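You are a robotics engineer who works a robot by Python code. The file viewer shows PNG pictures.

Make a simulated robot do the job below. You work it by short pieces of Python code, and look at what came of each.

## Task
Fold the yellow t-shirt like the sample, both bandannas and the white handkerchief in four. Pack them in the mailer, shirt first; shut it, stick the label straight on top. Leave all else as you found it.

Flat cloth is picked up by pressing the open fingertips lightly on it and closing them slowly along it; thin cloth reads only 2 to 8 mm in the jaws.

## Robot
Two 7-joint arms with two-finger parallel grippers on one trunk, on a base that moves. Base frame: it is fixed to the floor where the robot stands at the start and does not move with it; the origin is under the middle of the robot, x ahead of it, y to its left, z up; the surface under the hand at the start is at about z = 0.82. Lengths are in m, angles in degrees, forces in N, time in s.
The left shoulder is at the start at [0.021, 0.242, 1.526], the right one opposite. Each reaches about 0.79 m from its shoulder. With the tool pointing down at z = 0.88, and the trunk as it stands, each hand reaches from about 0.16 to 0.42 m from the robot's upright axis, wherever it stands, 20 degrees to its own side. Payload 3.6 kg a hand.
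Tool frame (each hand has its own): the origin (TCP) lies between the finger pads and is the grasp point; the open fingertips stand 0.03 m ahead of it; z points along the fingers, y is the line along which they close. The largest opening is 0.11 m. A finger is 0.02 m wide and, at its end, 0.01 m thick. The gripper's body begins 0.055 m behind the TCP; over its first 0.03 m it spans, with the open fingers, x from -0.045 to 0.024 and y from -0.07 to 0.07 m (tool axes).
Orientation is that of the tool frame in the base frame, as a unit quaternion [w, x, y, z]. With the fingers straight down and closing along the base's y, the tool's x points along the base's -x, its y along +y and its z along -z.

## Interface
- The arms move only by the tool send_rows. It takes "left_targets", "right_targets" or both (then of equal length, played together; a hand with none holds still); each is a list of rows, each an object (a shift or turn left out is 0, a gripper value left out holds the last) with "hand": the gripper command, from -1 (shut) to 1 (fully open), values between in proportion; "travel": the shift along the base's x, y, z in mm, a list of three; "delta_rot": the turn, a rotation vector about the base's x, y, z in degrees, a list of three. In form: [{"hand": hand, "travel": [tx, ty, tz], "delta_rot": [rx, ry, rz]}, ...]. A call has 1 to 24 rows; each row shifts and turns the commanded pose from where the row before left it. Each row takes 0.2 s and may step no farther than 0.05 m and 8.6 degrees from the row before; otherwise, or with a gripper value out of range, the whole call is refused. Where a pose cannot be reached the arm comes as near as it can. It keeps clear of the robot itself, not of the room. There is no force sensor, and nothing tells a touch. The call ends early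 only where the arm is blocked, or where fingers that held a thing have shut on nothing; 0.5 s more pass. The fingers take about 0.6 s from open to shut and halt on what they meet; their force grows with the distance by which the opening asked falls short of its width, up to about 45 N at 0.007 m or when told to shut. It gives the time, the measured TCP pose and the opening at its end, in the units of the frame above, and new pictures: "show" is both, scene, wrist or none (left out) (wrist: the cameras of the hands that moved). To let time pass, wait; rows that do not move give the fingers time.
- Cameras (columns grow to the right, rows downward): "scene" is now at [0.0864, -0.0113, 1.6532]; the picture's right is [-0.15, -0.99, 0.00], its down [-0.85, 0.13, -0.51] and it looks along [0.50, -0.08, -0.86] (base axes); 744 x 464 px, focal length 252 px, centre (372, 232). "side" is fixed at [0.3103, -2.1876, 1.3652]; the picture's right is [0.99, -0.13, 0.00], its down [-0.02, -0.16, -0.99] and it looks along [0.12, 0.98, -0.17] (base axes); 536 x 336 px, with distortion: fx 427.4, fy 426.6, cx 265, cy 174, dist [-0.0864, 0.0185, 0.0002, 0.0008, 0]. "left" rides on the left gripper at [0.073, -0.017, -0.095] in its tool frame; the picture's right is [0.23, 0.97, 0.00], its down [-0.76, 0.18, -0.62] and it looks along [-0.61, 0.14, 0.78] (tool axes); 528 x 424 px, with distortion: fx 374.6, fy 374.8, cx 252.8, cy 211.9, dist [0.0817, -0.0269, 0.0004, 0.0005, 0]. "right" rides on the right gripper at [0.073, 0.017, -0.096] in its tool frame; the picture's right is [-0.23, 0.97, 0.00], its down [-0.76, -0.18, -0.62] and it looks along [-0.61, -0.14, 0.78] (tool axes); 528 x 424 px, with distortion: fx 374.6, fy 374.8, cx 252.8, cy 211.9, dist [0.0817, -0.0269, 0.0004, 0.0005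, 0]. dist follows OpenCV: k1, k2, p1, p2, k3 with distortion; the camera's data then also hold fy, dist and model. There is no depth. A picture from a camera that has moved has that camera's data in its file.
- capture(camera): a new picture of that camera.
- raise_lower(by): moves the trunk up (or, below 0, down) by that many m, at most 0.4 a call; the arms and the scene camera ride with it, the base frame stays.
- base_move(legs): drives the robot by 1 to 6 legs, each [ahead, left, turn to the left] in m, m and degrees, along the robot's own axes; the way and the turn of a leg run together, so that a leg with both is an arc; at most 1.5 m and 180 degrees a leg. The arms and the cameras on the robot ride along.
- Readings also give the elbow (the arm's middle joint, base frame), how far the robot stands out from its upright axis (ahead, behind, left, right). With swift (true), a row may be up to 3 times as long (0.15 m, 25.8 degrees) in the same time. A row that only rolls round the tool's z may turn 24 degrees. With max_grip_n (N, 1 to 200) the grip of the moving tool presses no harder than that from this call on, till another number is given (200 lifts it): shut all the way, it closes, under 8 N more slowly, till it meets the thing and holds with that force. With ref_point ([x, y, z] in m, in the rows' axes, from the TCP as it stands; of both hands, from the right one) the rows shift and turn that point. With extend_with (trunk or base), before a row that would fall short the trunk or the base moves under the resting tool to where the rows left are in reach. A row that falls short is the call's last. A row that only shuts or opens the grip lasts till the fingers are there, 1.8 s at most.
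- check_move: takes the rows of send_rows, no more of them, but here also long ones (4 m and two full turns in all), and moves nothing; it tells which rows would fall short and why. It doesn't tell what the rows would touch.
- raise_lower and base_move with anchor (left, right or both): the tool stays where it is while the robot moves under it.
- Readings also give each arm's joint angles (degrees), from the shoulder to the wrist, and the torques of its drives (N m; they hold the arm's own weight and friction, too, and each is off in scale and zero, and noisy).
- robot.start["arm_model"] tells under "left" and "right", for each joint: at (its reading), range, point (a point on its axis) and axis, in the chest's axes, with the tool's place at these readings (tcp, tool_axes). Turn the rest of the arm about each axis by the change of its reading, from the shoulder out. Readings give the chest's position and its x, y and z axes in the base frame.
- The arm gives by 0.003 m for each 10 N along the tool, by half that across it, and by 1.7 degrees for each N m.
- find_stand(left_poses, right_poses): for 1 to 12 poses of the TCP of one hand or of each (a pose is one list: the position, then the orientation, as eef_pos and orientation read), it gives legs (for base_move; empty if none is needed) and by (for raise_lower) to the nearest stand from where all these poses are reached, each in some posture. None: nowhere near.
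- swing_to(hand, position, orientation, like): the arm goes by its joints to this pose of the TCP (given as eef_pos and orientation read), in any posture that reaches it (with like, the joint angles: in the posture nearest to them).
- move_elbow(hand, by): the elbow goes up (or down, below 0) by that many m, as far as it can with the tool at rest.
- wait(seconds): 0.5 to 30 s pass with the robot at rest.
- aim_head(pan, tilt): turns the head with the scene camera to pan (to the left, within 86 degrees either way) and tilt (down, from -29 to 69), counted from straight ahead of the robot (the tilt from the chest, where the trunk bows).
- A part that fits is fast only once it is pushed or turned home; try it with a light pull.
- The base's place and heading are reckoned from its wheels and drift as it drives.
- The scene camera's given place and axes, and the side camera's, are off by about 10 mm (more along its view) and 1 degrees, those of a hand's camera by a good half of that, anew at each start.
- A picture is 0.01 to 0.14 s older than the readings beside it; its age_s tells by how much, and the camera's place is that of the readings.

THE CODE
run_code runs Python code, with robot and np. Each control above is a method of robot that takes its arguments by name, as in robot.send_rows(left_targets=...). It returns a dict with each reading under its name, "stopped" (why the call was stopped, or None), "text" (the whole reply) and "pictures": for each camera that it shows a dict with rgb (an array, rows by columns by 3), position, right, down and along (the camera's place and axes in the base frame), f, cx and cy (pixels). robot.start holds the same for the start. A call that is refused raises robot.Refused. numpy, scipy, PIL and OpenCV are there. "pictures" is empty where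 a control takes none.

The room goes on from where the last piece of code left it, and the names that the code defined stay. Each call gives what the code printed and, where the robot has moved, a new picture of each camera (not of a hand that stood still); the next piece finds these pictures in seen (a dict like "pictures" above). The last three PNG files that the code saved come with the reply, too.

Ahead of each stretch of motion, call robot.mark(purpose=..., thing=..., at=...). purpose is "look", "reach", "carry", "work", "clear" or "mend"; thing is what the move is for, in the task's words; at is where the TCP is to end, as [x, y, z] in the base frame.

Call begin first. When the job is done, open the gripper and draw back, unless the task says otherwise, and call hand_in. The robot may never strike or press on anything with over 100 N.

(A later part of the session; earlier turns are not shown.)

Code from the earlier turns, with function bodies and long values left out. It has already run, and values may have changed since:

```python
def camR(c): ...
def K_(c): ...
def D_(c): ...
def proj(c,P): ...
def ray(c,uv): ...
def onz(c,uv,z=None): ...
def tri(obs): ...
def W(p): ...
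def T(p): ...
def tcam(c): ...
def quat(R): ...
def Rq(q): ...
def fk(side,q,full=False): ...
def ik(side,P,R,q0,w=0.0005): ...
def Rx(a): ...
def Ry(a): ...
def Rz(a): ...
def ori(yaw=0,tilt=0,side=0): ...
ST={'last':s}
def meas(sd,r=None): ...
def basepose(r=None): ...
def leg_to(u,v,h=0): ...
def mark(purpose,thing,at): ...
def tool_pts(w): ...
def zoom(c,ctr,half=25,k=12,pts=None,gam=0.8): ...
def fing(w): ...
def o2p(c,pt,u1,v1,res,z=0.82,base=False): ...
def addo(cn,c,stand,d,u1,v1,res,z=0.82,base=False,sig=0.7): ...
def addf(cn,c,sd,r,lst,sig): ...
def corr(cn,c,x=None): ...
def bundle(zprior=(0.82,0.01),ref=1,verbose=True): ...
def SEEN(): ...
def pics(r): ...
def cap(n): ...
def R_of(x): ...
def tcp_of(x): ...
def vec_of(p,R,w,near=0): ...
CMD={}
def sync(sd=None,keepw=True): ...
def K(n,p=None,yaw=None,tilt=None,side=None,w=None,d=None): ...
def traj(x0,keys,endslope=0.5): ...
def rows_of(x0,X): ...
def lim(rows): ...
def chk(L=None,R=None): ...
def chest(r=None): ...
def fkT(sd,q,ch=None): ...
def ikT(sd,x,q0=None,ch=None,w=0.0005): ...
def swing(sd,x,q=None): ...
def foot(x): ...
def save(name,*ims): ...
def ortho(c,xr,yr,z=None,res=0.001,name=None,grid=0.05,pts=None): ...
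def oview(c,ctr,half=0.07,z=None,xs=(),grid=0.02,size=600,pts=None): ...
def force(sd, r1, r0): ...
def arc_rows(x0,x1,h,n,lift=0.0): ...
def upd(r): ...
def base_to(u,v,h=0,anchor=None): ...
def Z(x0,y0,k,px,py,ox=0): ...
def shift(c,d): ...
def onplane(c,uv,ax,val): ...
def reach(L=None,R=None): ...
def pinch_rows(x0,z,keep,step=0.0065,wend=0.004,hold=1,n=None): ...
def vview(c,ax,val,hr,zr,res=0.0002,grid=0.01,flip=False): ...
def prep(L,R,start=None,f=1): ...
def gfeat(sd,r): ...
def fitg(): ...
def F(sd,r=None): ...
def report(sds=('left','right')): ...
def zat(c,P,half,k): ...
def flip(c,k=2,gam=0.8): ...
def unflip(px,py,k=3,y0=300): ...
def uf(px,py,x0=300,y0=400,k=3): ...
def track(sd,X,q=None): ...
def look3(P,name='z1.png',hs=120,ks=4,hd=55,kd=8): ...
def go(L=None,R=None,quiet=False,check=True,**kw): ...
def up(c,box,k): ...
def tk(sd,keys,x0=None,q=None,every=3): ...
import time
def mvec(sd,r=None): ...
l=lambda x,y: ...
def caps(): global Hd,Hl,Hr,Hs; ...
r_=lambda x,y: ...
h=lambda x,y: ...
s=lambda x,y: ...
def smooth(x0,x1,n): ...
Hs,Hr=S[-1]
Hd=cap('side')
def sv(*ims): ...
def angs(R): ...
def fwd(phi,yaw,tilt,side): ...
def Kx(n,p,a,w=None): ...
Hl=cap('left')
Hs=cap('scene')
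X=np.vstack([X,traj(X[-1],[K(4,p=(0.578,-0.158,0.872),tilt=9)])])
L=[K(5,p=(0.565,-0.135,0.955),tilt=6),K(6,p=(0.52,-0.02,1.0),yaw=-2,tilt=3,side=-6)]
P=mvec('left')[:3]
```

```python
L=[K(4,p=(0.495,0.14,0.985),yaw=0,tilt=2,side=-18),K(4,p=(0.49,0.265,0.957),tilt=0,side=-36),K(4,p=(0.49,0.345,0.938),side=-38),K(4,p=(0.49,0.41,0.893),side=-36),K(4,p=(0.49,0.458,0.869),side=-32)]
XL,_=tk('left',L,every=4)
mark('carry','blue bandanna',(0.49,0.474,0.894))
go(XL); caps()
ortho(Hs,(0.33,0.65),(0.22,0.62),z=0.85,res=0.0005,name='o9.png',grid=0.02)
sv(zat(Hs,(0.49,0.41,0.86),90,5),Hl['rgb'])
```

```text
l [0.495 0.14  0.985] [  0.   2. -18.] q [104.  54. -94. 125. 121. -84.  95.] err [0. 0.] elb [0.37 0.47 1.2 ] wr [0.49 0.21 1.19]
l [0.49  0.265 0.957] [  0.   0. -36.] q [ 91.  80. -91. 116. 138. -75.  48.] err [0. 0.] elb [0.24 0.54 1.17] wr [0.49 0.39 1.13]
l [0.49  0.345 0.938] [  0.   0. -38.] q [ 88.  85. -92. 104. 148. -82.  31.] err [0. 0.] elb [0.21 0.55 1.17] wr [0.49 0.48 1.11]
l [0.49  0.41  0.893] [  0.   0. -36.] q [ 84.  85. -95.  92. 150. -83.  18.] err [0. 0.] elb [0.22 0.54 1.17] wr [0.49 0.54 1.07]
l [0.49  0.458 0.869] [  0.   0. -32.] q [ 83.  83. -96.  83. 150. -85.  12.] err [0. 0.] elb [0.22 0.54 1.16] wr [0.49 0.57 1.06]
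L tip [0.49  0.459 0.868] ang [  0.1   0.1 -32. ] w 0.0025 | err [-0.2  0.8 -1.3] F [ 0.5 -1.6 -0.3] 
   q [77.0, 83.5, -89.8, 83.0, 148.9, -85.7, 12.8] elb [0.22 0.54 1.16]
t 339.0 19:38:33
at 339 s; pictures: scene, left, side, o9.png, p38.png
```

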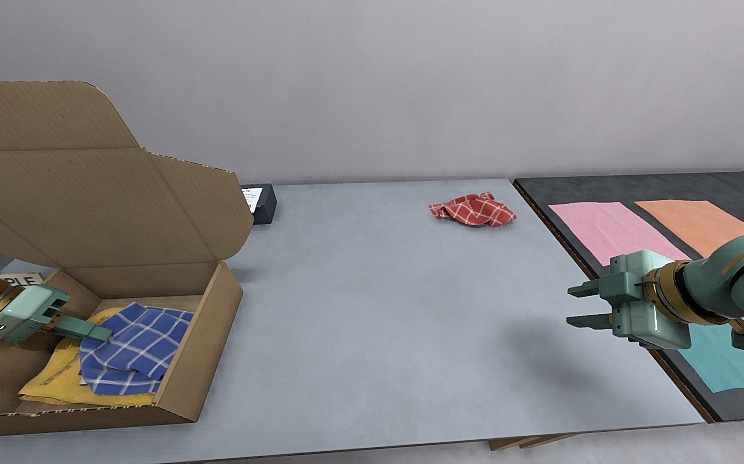

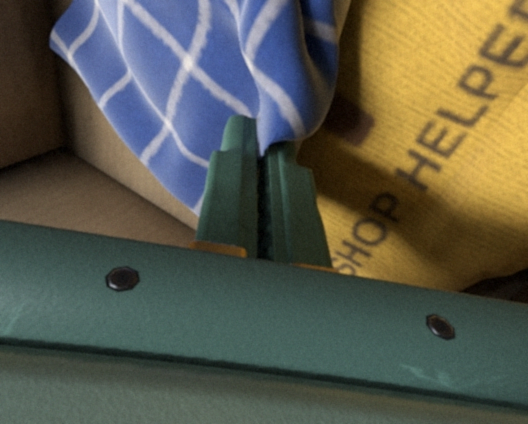

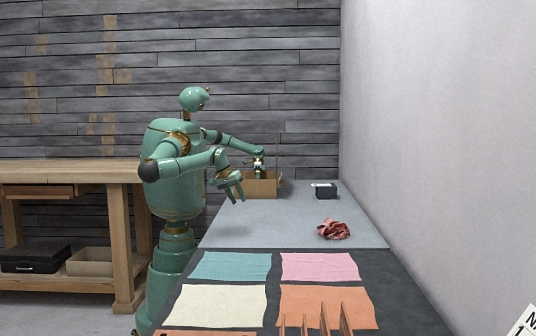

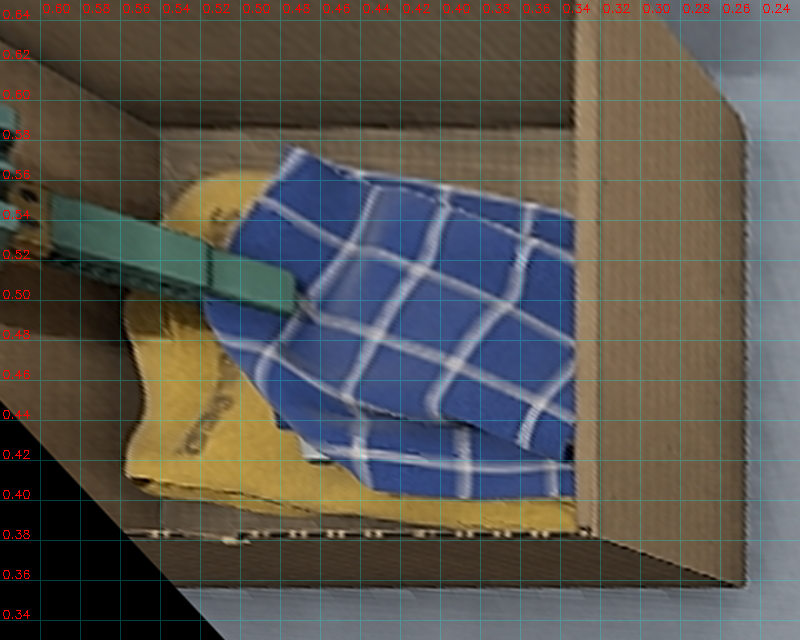

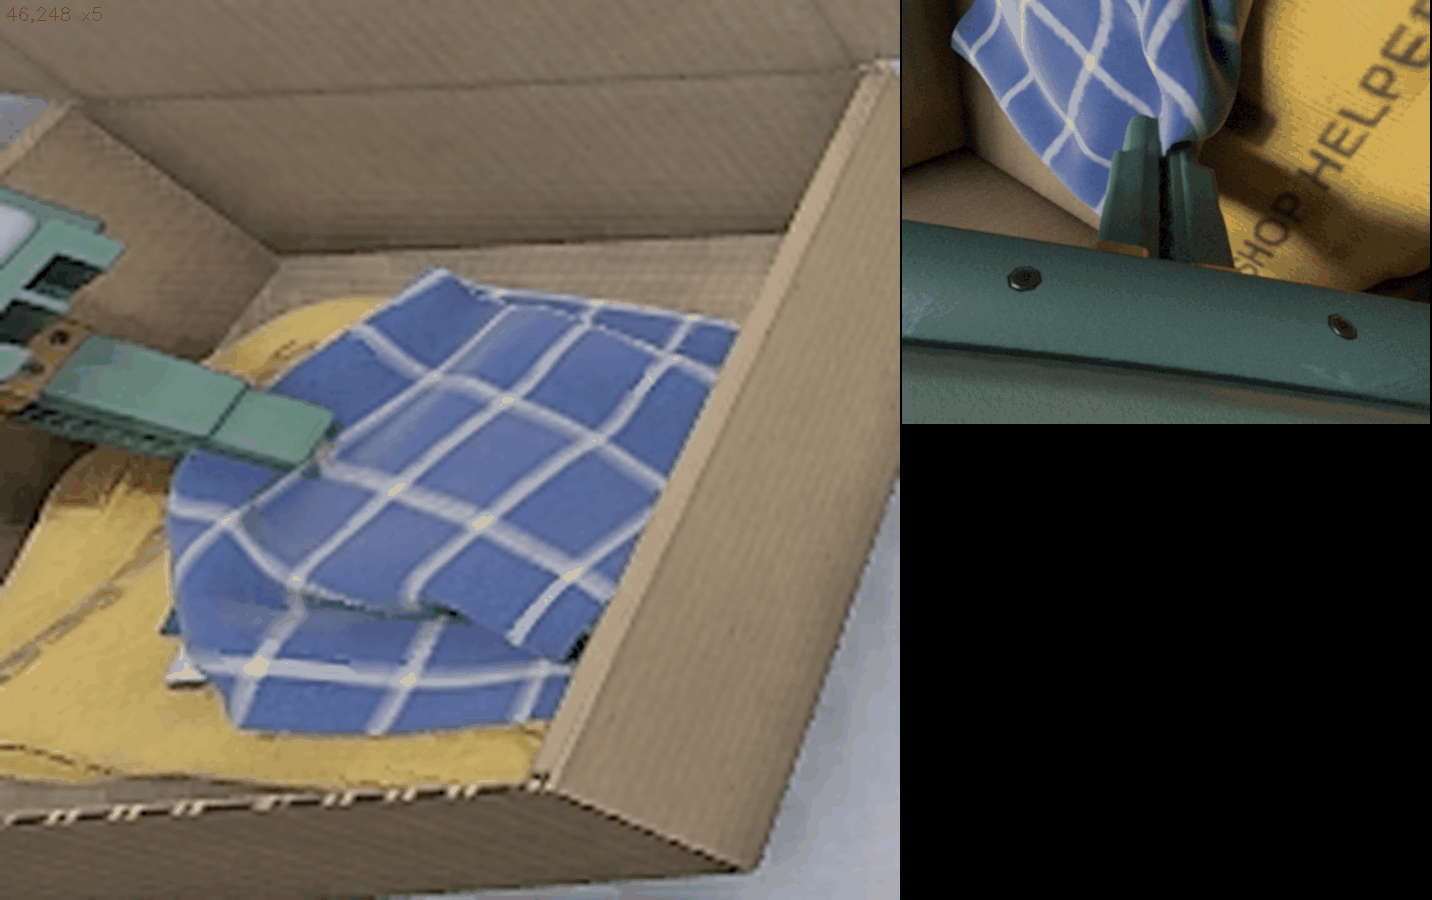

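```python
L=[K(3,p=(0.49,0.425,0.94),side=-24),K(3,p=(0.49,0.37,1.02),side=-12),K(3,p=(0.49,0.30,1.095),yaw=-18,side=-4),K(5,p=(0.50,0.15,1.105),yaw=-55,tilt=5,side=0),K(5,p=(0.52,0.04,1.08),yaw=-85,tilt=10)]
R=[K(6),K(13,p=(0.52,-0.11,1.10),yaw=85,tilt=30,side=0,w=0.04)]
XL,_=tk('left',L,every=4);XR,_=tk('right',R,every=4)
print(reach(XL,XR))
```

```text
l [0.49  0.409 0.966] [  0.   0. -20.] q [ 89.  87. -82. 105. 139. -99.  47.] err [0. 0.] elb [0.21 0.55 1.18] wr [0.49 0.49 1.17]
l [0.49  0.325 1.08 ] [-10.   0.  -6.] q [ 109.   72.  -80.  116.  154. -129.   83.] err [0. 0.] elb [0.28 0.52 1.21] wr [0.49 0.35 1.3 ]
l [0.495 0.209 1.103] [-40.   3.  -1.] q [ 110.   52.  -76.  118.  155. -130.   77.] err [0. 0.] elb [0.37 0.47 1.23] wr [0.49 0.22 1.32]
l [0.508 0.098 1.097] [-69.   7.   0.] q [ 102.   34.  -68.  113.  148. -130.   60.] err [0. 0.] elb [0.44 0.39 1.21] wr [0.5  0.12 1.32]
l [0.52 0.04 1.08] [-85.  10.   0.] q [  95.   23.  -64.  107.  142. -132.   47.] err [0. 0.] elb [0.46 0.33 1.18] wr [0.52 0.08 1.3 ]
r [ 0.459 -0.36   0.952] [ 70.  15. -20.] q [-30.  75.  37. 141.  96. -90.   1.] err [0. 0.] elb [ 0.14 -0.55  1.12] wr [ 0.37 -0.38  1.15]
r [ 0.463 -0.347  0.96 ] [ 71.  16. -19.] q [-29.  79.  36. 141.  98. -88.   3.] err [0. 0.] elb [ 0.15 -0.56  1.13] wr [ 0.38 -0.38  1.16]
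r [ 0.483 -0.264  1.009] [ 76.  21. -12.] q [-30. 103.  40. 138. 112. -70.   3.] err [0. 0.] elb [ 0.23 -0.55  1.24] wr [ 0.42 -0.33  1.21]
r [ 0.508 -0.161  1.07 ] [82. 27. -4.] q [-37. 125.  54. 125. 136. -62.  -8.] err [0. 0.] elb [ 0.31 -0.49  1.31] wr [ 0.48 -0.26  1.27]
r [ 0.52 -0.11  1.1 ] [85. 30.  0.] q [-41. 133.  61. 116. 147. -63. -13.] err [0. 0.] elb [ 0.35 -0.46  1.32] wr [ 0.51 -0.22  1.29]
every row is in reach
at 339 s; pictures: scene, side
```

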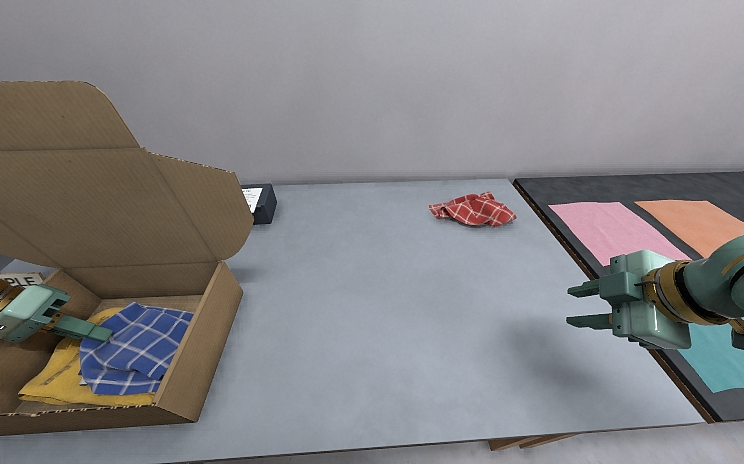

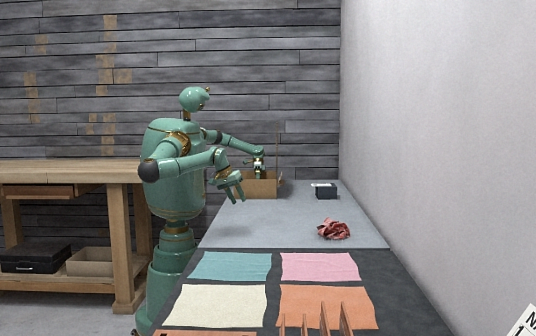

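```python
R=[K(4),K(8,p=(0.585,-0.25,0.99),yaw=72,tilt=22,side=-8),K(7,p=(0.525,-0.115,1.10),yaw=85,tilt=30,side=0,w=0.04)]
XR,_=tk('right',R,every=4)
mark('mend','blue bandanna',(0.52,0.04,1.11))
go(XL,XR); time.sleep(1); caps()
P=mvec('left')[:3]
sv(zat(Hs,P-[0.0,0,0.05],90,5),zat(Hd,P-[0,0,0.06],30,14))
sv(Hr['rgb'],Hl['rgb'])
ortho(Hs,(0.33,0.65),(0.22,0.62),z=0.845,res=0.0005,name='o10.png',grid=0.02);
```

```text
r [ 0.459 -0.36   0.952] [ 70.  15. -20.] q [-30.  75.  37. 141.  96. -90.   1.] err [0. 0.] elb [ 0.14 -0.55  1.12] wr [ 0.37 -0.38  1.15]
r [ 0.522 -0.321  0.963] [ 71.  18. -15.] q [-35. 102.  35. 129. 101. -66.   0.] err [0. 0.] elb [ 0.23 -0.55  1.23] wr [ 0.45 -0.36  1.17]
r [ 0.585 -0.25   0.99 ] [72. 22. -8.] q [-45. 122.  46. 114. 120. -57. -10.] err [0. 0.] elb [ 0.32 -0.5   1.28] wr [ 0.53 -0.32  1.19]
r [ 0.553 -0.166  1.054] [79. 27. -3.] q [-43. 129.  54. 115. 137. -61. -13.] err [0. 0.] elb [ 0.34 -0.48  1.3 ] wr [ 0.52 -0.26  1.25]
r [ 0.525 -0.115  1.1  ] [85. 30.  0.] q [-41. 133.  61. 115. 148. -64. -14.] err [0. 0.] elb [ 0.35 -0.46  1.32] wr [ 0.52 -0.22  1.29]
L tip [0.52  0.04  1.078] ang [-84.9   9.9  -0.2] w 0.0025 | err [ 0.3  0.3 -1.8] F [-0.3  0.7  1. ] 
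   q [96.1, 23.7, -66.0, 106.5, 141.2, -128.9, 44.9] elb [0.46 0.34 1.18]
R tip [ 0.524 -0.115  1.1  ] ang [84.9 29.8  0.1] w 0.0396 | err [-0.6 -0.  -0.3] F [-0.9 -0.3  0.4] 
   q [-38.2, 134.4, 56.9, 115.1, 149.9, -62.2, -17.0] elb [ 0.34 -0.45  1.33]
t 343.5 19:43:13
at 345 s; pictures: scene, right, left, side, p39.png, p40.png, o10.png
```

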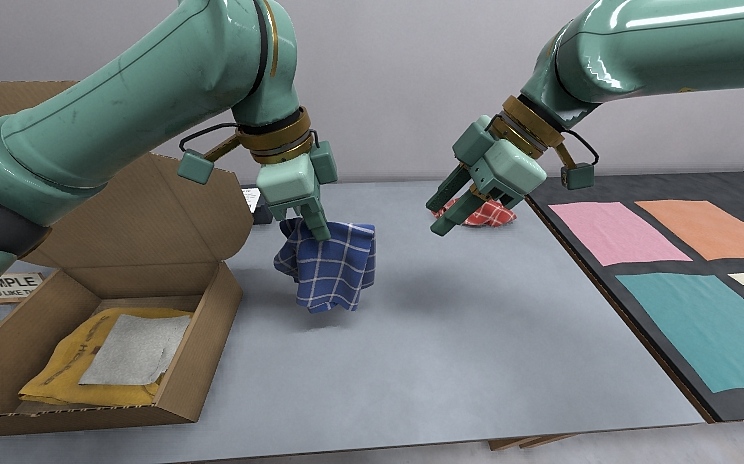

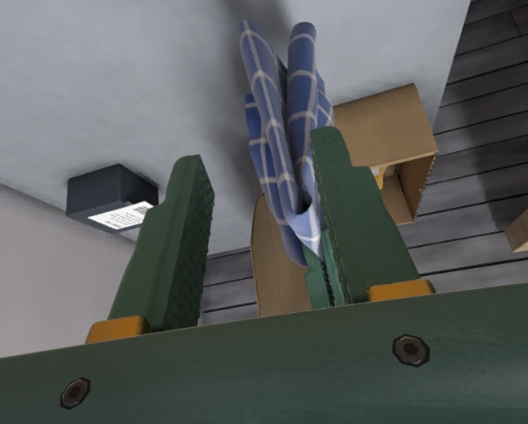

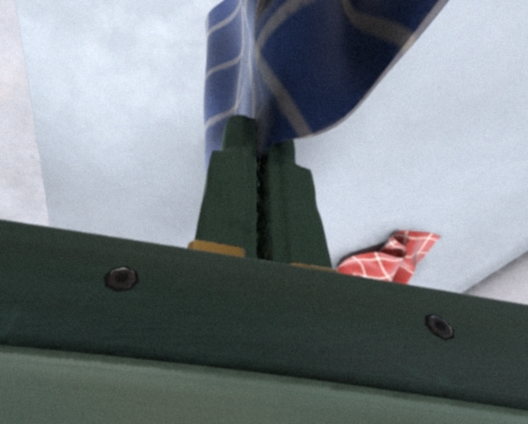

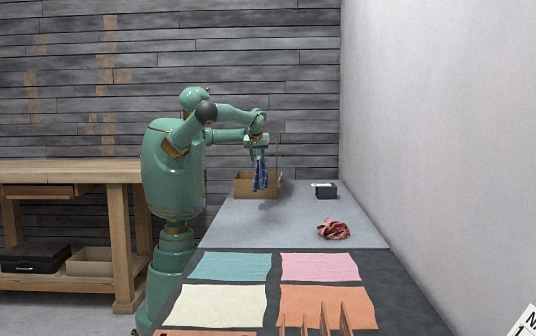

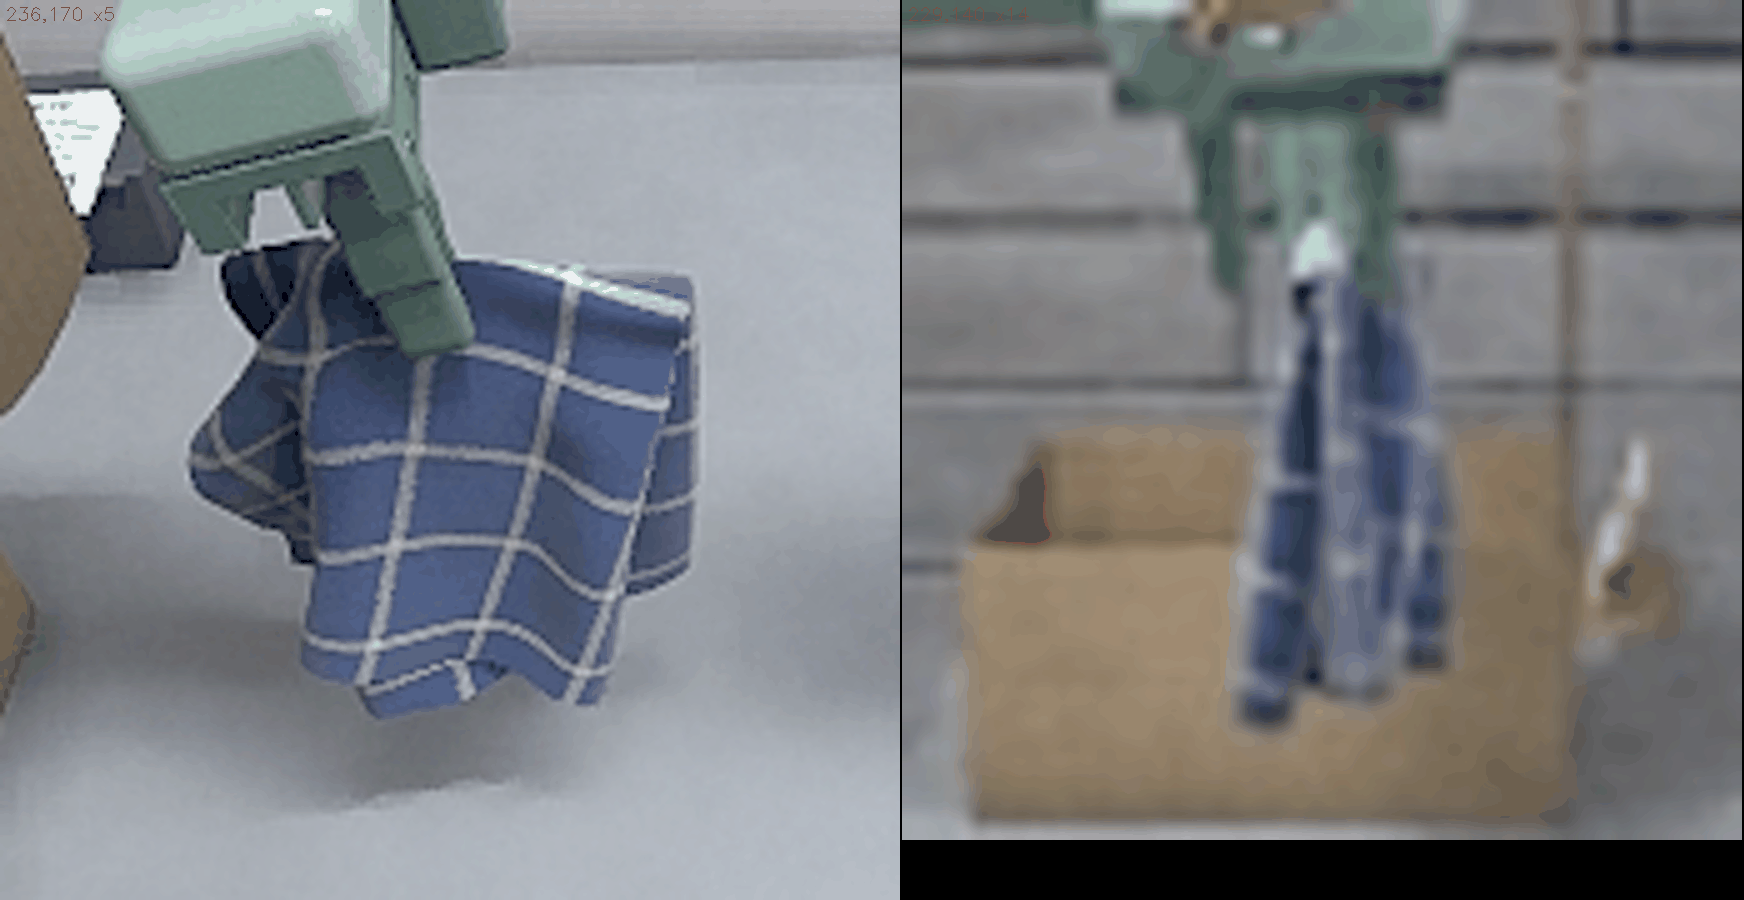

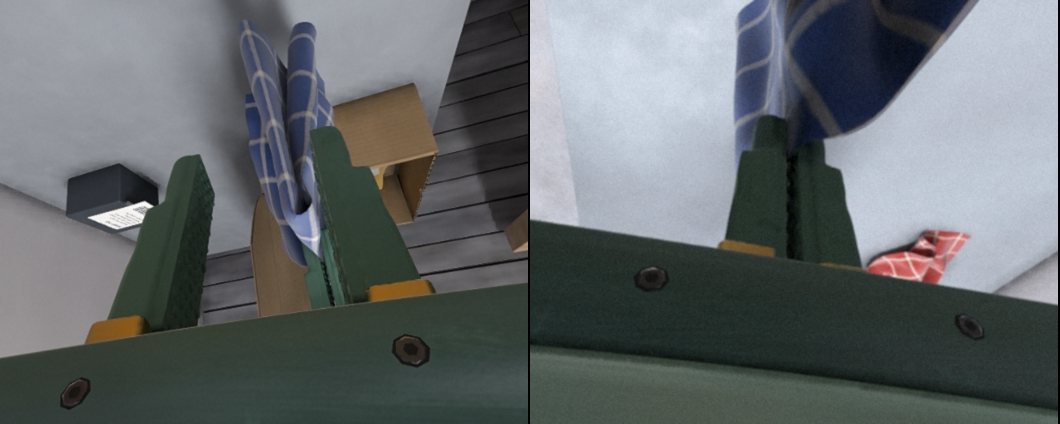

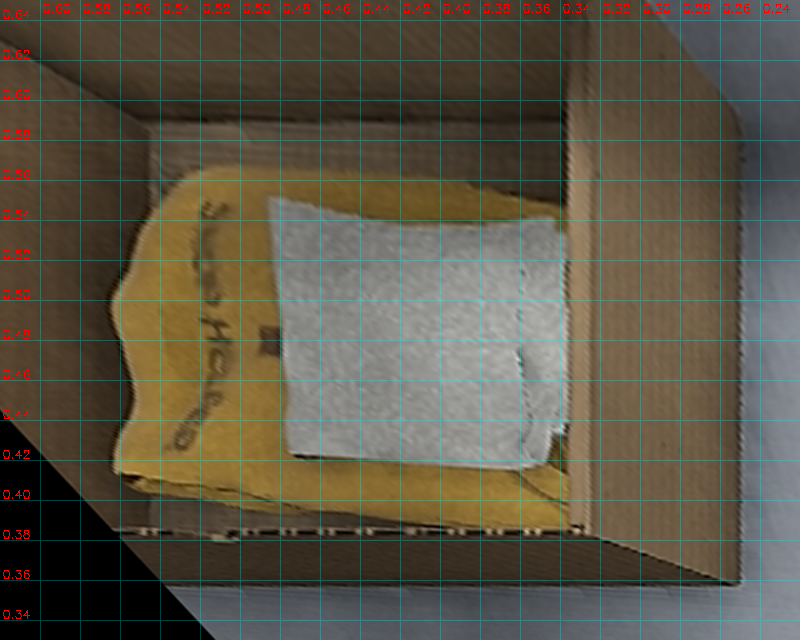

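```python
sv(zoom(Hr,(295,200),half=60,k=7,gam=0.6),zoom(Hs,(365,240),half=30,k=14,gam=0.6))
P,res=tri([(Hs,Z(236,170,5,688,305)),(Hd,proj(Hd,mvec('left')[:3]-[0,0,0.06])[0].round()-30+np.array([1312-902,285])/14-0.5)]); print(P,res,proj(Hr,P))
```

```text
[ 0.523 -0.032  1.084] [array([0.1, 0.7]), array([ 0.2, -0.2])] [[297.995 204.627]]
at 345 s; pictures: p41.png
```

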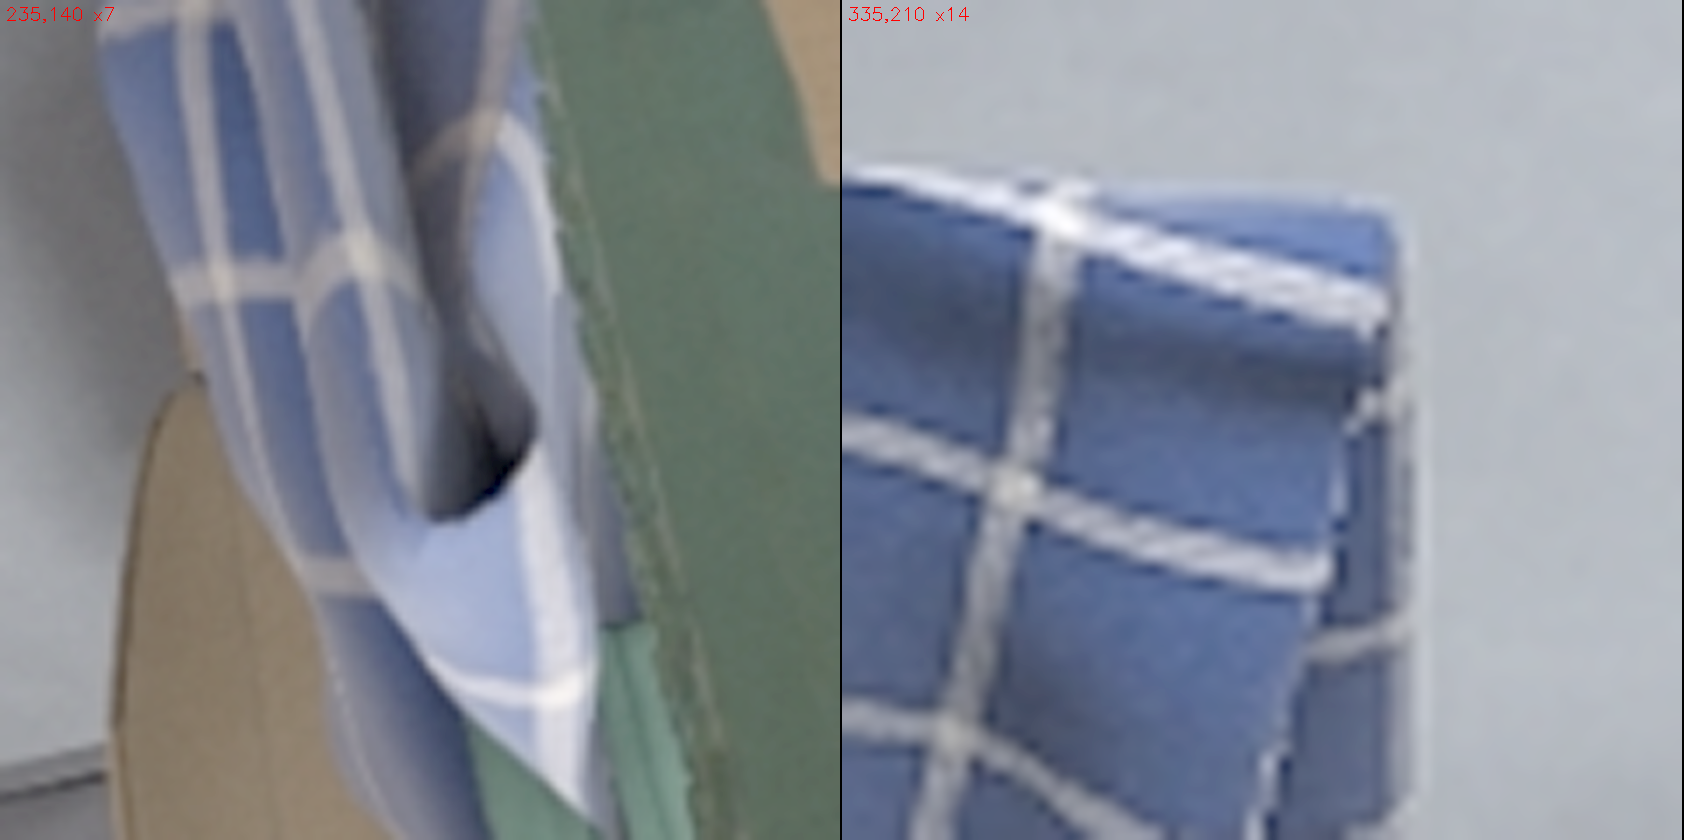

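```python
print(tri([(Hr,(310.9,202.4)),(Hs,(373.3,231.6))]),tri([(Hr,(293,213.8)),(Hs,(373.6,224.9))]))
R=[K(4,p=(0.526,-0.055,1.085),yaw=88,tilt=27),K(4,p=(0.526,-0.016,1.061),yaw=90,tilt=25)]
X=traj(CMD['right'],R); X=np.vstack([X,X[-1],X[-1]]); X[-2:,6]=0
mark('mend','blue bandanna',(0.526,-0.029,1.088))
go(R=X); caps()
sv(zoom(Hr,(265,130),half=130,k=3,gam=0.6),zoom(Hs,(350,240),half=65,k=6,gam=0.6))
```

```text
(array([ 0.516, -0.033,  1.086]), [array([-2. ,  3.3]), array([0.4, 1.5])]) (array([ 0.527, -0.033,  1.09 ]), [array([-1. ,  1.8]), array([0.2, 0.8])])
Traceback (most recent call last):
  File "code150", line 5, in <module>
    go(R=X); caps()
    ~~^^^^^
  File "code96", line 7, in go
    if 'every row is in reach' not in t: raise RuntimeError('NOT MOVED: '+t)
                                         ^^^^^^^^^^^^^^^^^^^^^^^^^^^^^^^^^^^
RuntimeError: NOT MOVED: right hand would fall short: row 7, 8 (row 7: joint 1, 2 at its end (1 is at the shoulder); short by 0.004 m and 0.0 degrees; another posture of the arm reaches the last pose; with extend_with the robot looks for a place from which the rows are in reach)
at 345 s; pictures: scene, side
```

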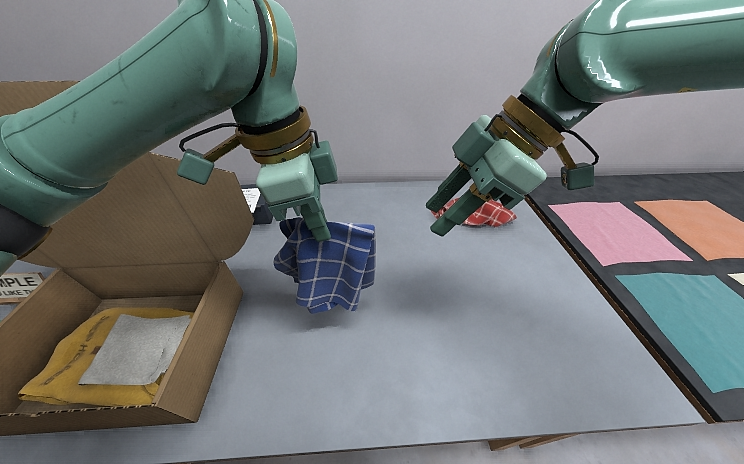

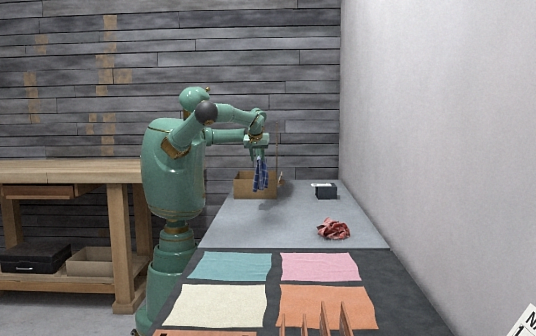

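```python
xp=np.array([0.526,-0.075,1.095,88,27,0,0.04])
q1,e,er=ikT('right',xp,[95,25,-65,105,140,-115,35]); print(q1,e,er)
q0=np.array(ST['last']['right_joint angles'])
for t in np.linspace(0,1,9):
    p,R_,pts=fkT('right',q0+(q1-q0)*t); print(round(t,2),np.round(p+0.03*R_[:,2],3),np.round(angs(R_)),np.round(pts[3],2))
```

```text
[  88.183   35.623  -56.065  111.809  135.777 -113.188   25.054] 3.526833105122065e-06 7.538932383499209e-06
0.0 [ 0.524 -0.115  1.099] [85. 30.  0.] [ 0.34 -0.45  1.33]
0.12 [ 0.547 -0.227  1.125] [71. 29. -3.] [ 0.27 -0.5   1.33]
0.25 [ 0.54  -0.31   1.131] [57. 32. -2.] [ 0.21 -0.54  1.29]
0.38 [ 0.528 -0.349  1.114] [47. 36.  5.] [ 0.19 -0.55  1.23]
0.5 [ 0.526 -0.341  1.088] [41. 40. 13.] [ 0.19 -0.56  1.17]
0.62 [ 0.534 -0.293  1.071] [43. 42. 19.] [ 0.24 -0.54  1.11]
0.75 [ 0.541 -0.221  1.07 ] [54. 42. 19.] [ 0.3  -0.51  1.09]
0.88 [ 0.538 -0.142  1.082] [71. 38. 11.] [ 0.37 -0.47  1.1 ]
1.0 [ 0.526 -0.075  1.095] [88. 27. -0.] [ 0.43 -0.41  1.15]
at 345 s; pictures: none, as the robot has not moved
```

```python
swing('right',xp,q1); caps()
P=np.array([0.5215,-0.033,1.088]); print(proj(Hr,P),proj(Hs,P))
R=[K(5,p=(0.522,-0.016,1.061),yaw=90,tilt=25)]
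X=traj(CMD['right'],R); X=np.vstack([X,X[-1],X[-1]]); X[-2:,6]=0
print(reach(R=X))
sv(zoom(Hr,(265,130),half=130,k=3,gam=0.6,pts=proj(Hr,[P])),zoom(Hs,(350,240),half=65,k=6,gam=0.6,pts=proj(Hs,[P])))
```

```text
R tip [ 0.526 -0.075  1.095] ang [88.1 26.9  0.2] w 0.0396 | err [ 0.3  0.4 -0.5] F [0.  0.5 0.3] 
   q [90.0, 36.3, -58.3, 111.6, 135.9, -111.1, 23.6] elb [ 0.42 -0.41  1.16]
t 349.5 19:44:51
[[286.663 194.893]] [[373.897 229.276]]
every row is in reach
at 350 s; pictures: scene, right, side, p42.png
```

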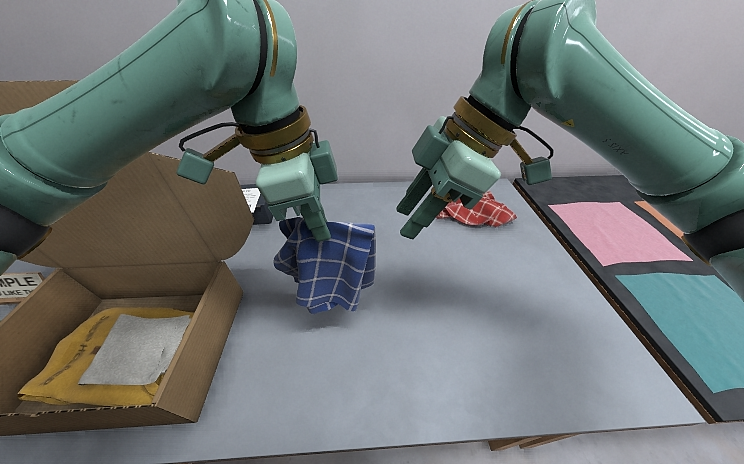

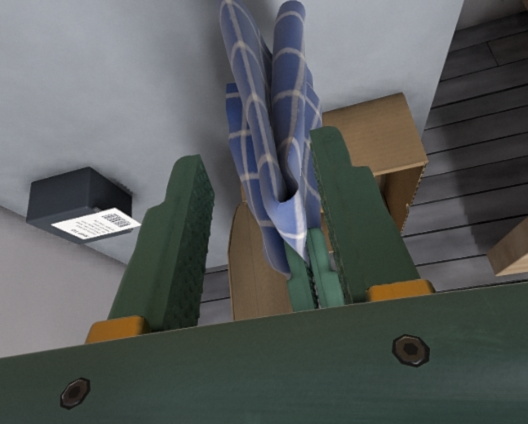

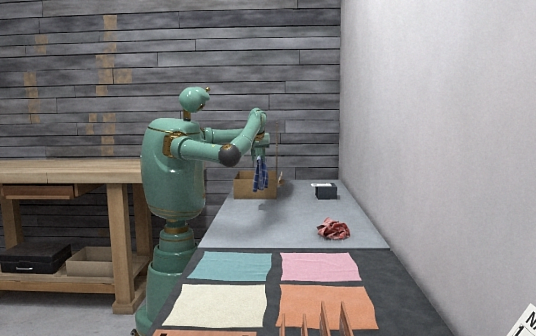

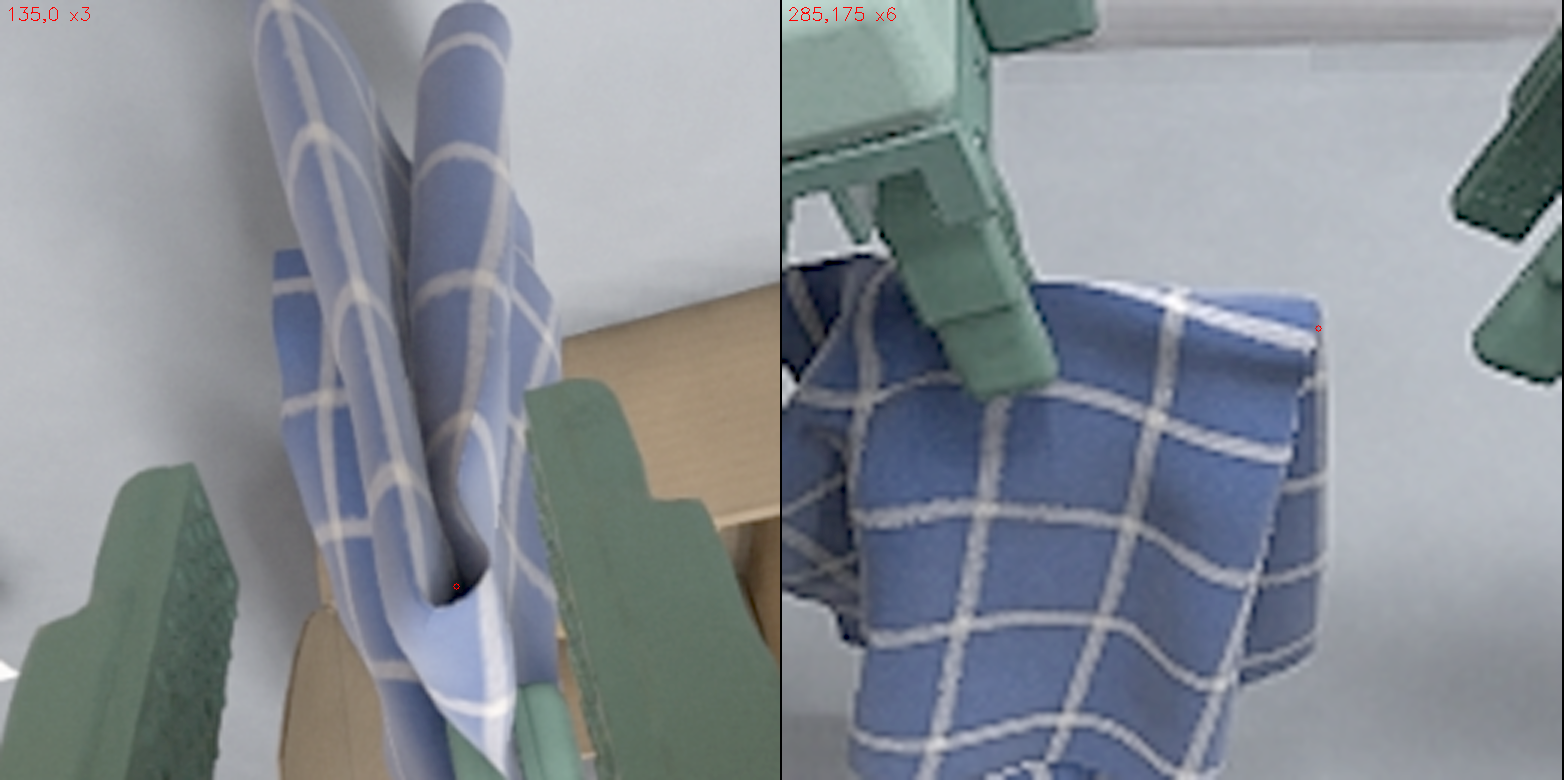

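```python
go(R=X); caps()
sv(zoom(Hr,(265,130),half=130,k=3,gam=0.6),zoom(Hs,(335,255),half=65,k=6,gam=0.6))
sv(Hl['rgb'],zat(Hd,(0.52,0.04,1.03),30,10))
```

```text
R tip [ 0.522 -0.016  1.061] ang [89.8 25.1  0. ] w 0.0025 | err [ 0.1 -0.2  0.2] F [0.1 0.4 0.3] 
   q [88.4, 26.8, -63.0, 109.5, 127.4, -108.4, 25.9] elb [ 0.45 -0.36  1.14]
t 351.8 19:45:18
at 352 s; pictures: scene, right, side, p43.png, p44.png
```

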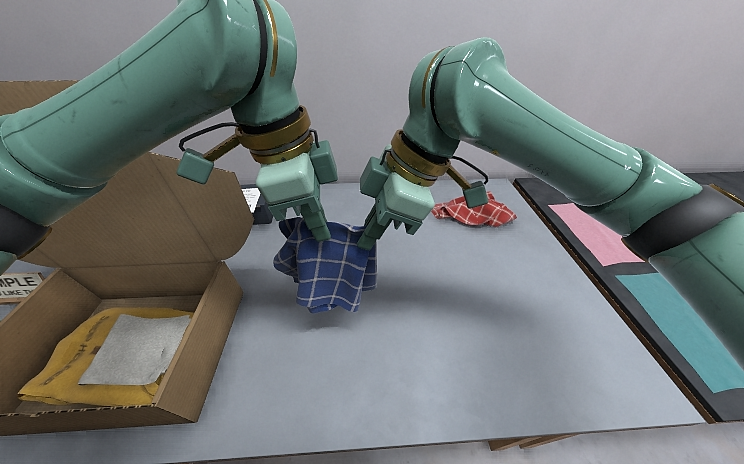

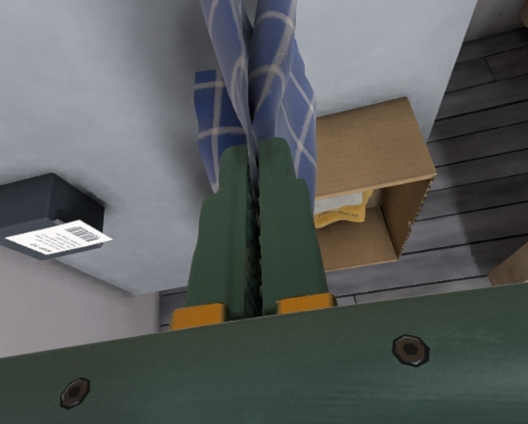

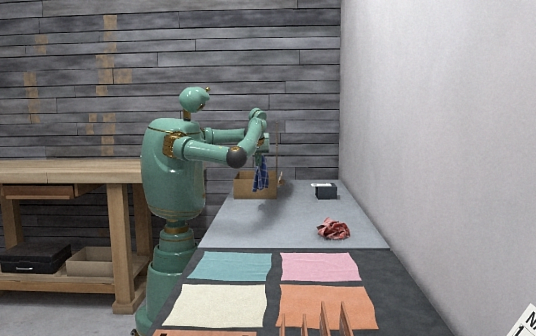

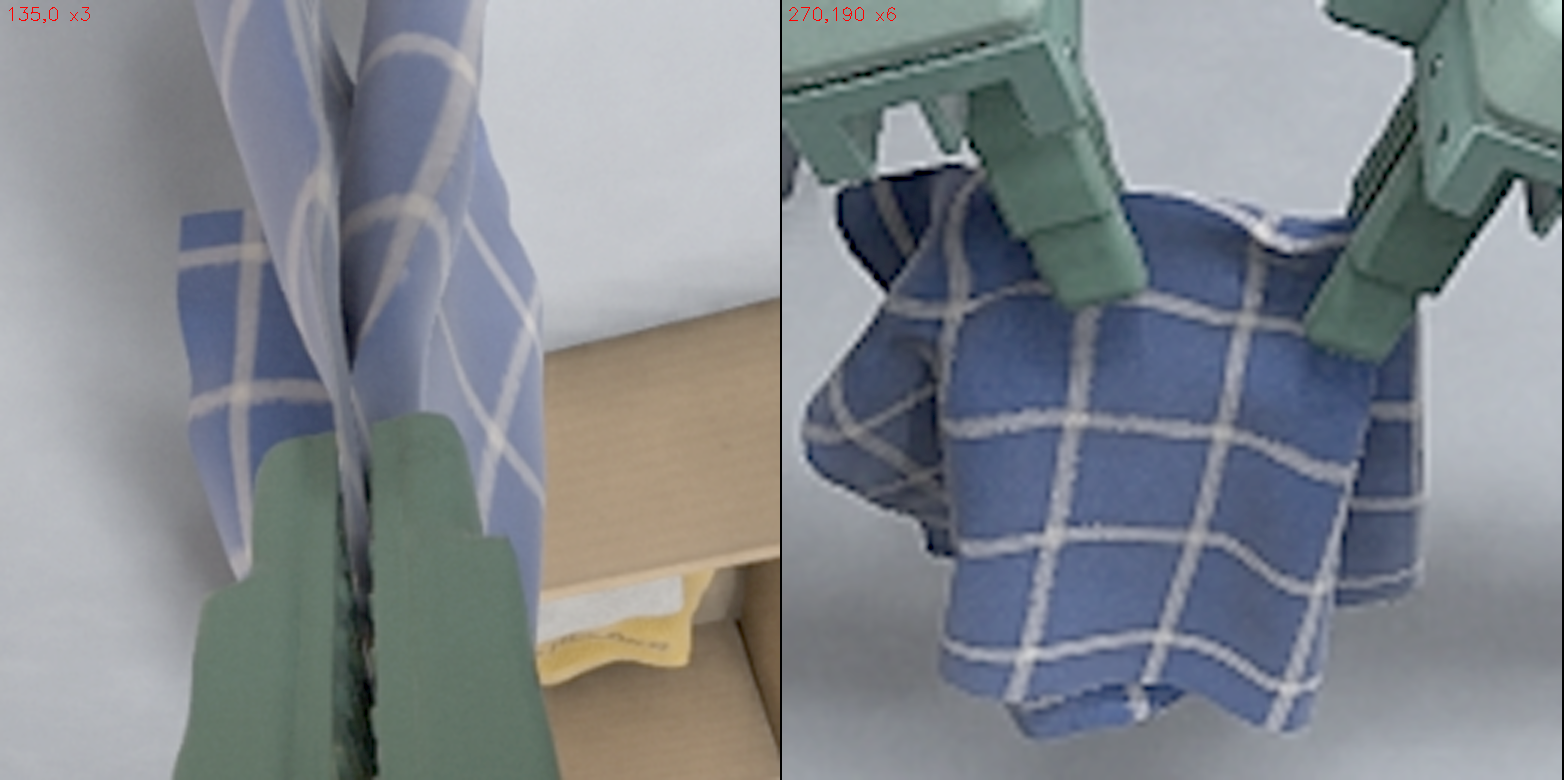

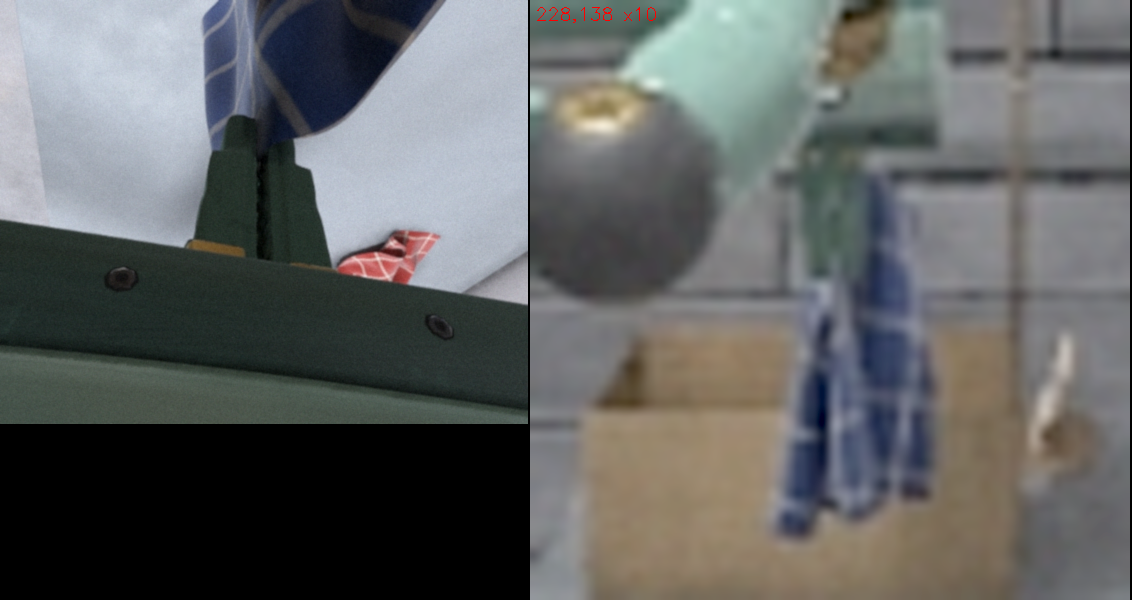

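```python
L=[K(1,w=0.045),K(4,p=(0.52,0.10,1.10),tilt=25),K(7,p=(0.52,0.115,0.99),tilt=58,w=0.055)]
R=[K(1),K(6,p=(0.522,-0.04,1.085),tilt=5),K(5,p=(0.522,-0.04,1.10),tilt=-3)]
XL,_=tk('left',L,every=4);XR,_=tk('right',R,every=4)
go(XL,XR); upd(robot.wait(seconds=2)); caps()
P=np.array([0.52,0.0,1.0])
sv(zat(Hs,P,80,6),zat(Hd,P,30,14))
sv(Hr['rgb'],Hl['rgb'])
```

```text
l [0.52  0.088 1.097] [-85.  20.   0.] q [  89.   35.  -54.  113.  141. -125.   37.] err [0. 0.] elb [0.43 0.4  1.15] wr [0.51 0.16 1.3 ]
l [0.52  0.109 1.062] [-85.  40.   0.] q [  61.   42.  -32.  120.  130. -111.   17.] err [0. 0.] elb [0.37 0.43 1.06] wr [0.51 0.25 1.23]
l [0.52  0.115 0.99 ] [-85.  58.   0.] q [  31.   36.  -13.  119.  122. -100.  -10.] err [0. 0.] elb [0.28 0.42 0.96] wr [0.5  0.3  1.11]
r [ 0.522 -0.028  1.07 ] [90. 17.  0.] q [  96.   25.  -69.  107.  134. -115.   30.] err [0. 0.] elb [ 0.45 -0.35  1.18] wr [ 0.52 -0.09  1.28]
r [ 0.522 -0.04   1.089] [90.  3.  0.] q [ 108.   20.  -79.  100.  145. -124.   36.] err [0. 0.] elb [ 0.46 -0.32  1.24] wr [ 0.52 -0.05  1.31]
r [ 0.522 -0.04   1.1  ] [90. -3.  0.] q [ 114.   16.  -83.   96.  151. -128.   38.] err [0. 0.] elb [ 0.46 -0.31  1.27] wr [ 0.52 -0.03  1.32]
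L tip [0.52  0.116 0.988] ang [-84.7  58.   -0.4] w 0.0547 | err [-0.   0.6 -2.1] F [ 0.3 -0.4  1.6] 
   q [30.9, 37.3, -14.0, 118.5, 122.1, -98.1, -11.0] elb [0.28 0.42 0.96]
R tip [ 0.522 -0.039  1.1  ] ang [89.8 -2.8  0.1] w 0.0025 | err [0.3 0.6 0.1] F [-0.4 -0.8 -0.1] 
   q [113.7, 16.2, -83.2, 96.3, 150.9, -127.4, 37.6] elb [ 0.46 -0.31  1.27]
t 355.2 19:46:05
at 357 s; pictures: scene, right, left, side, p45.png, p46.png
```

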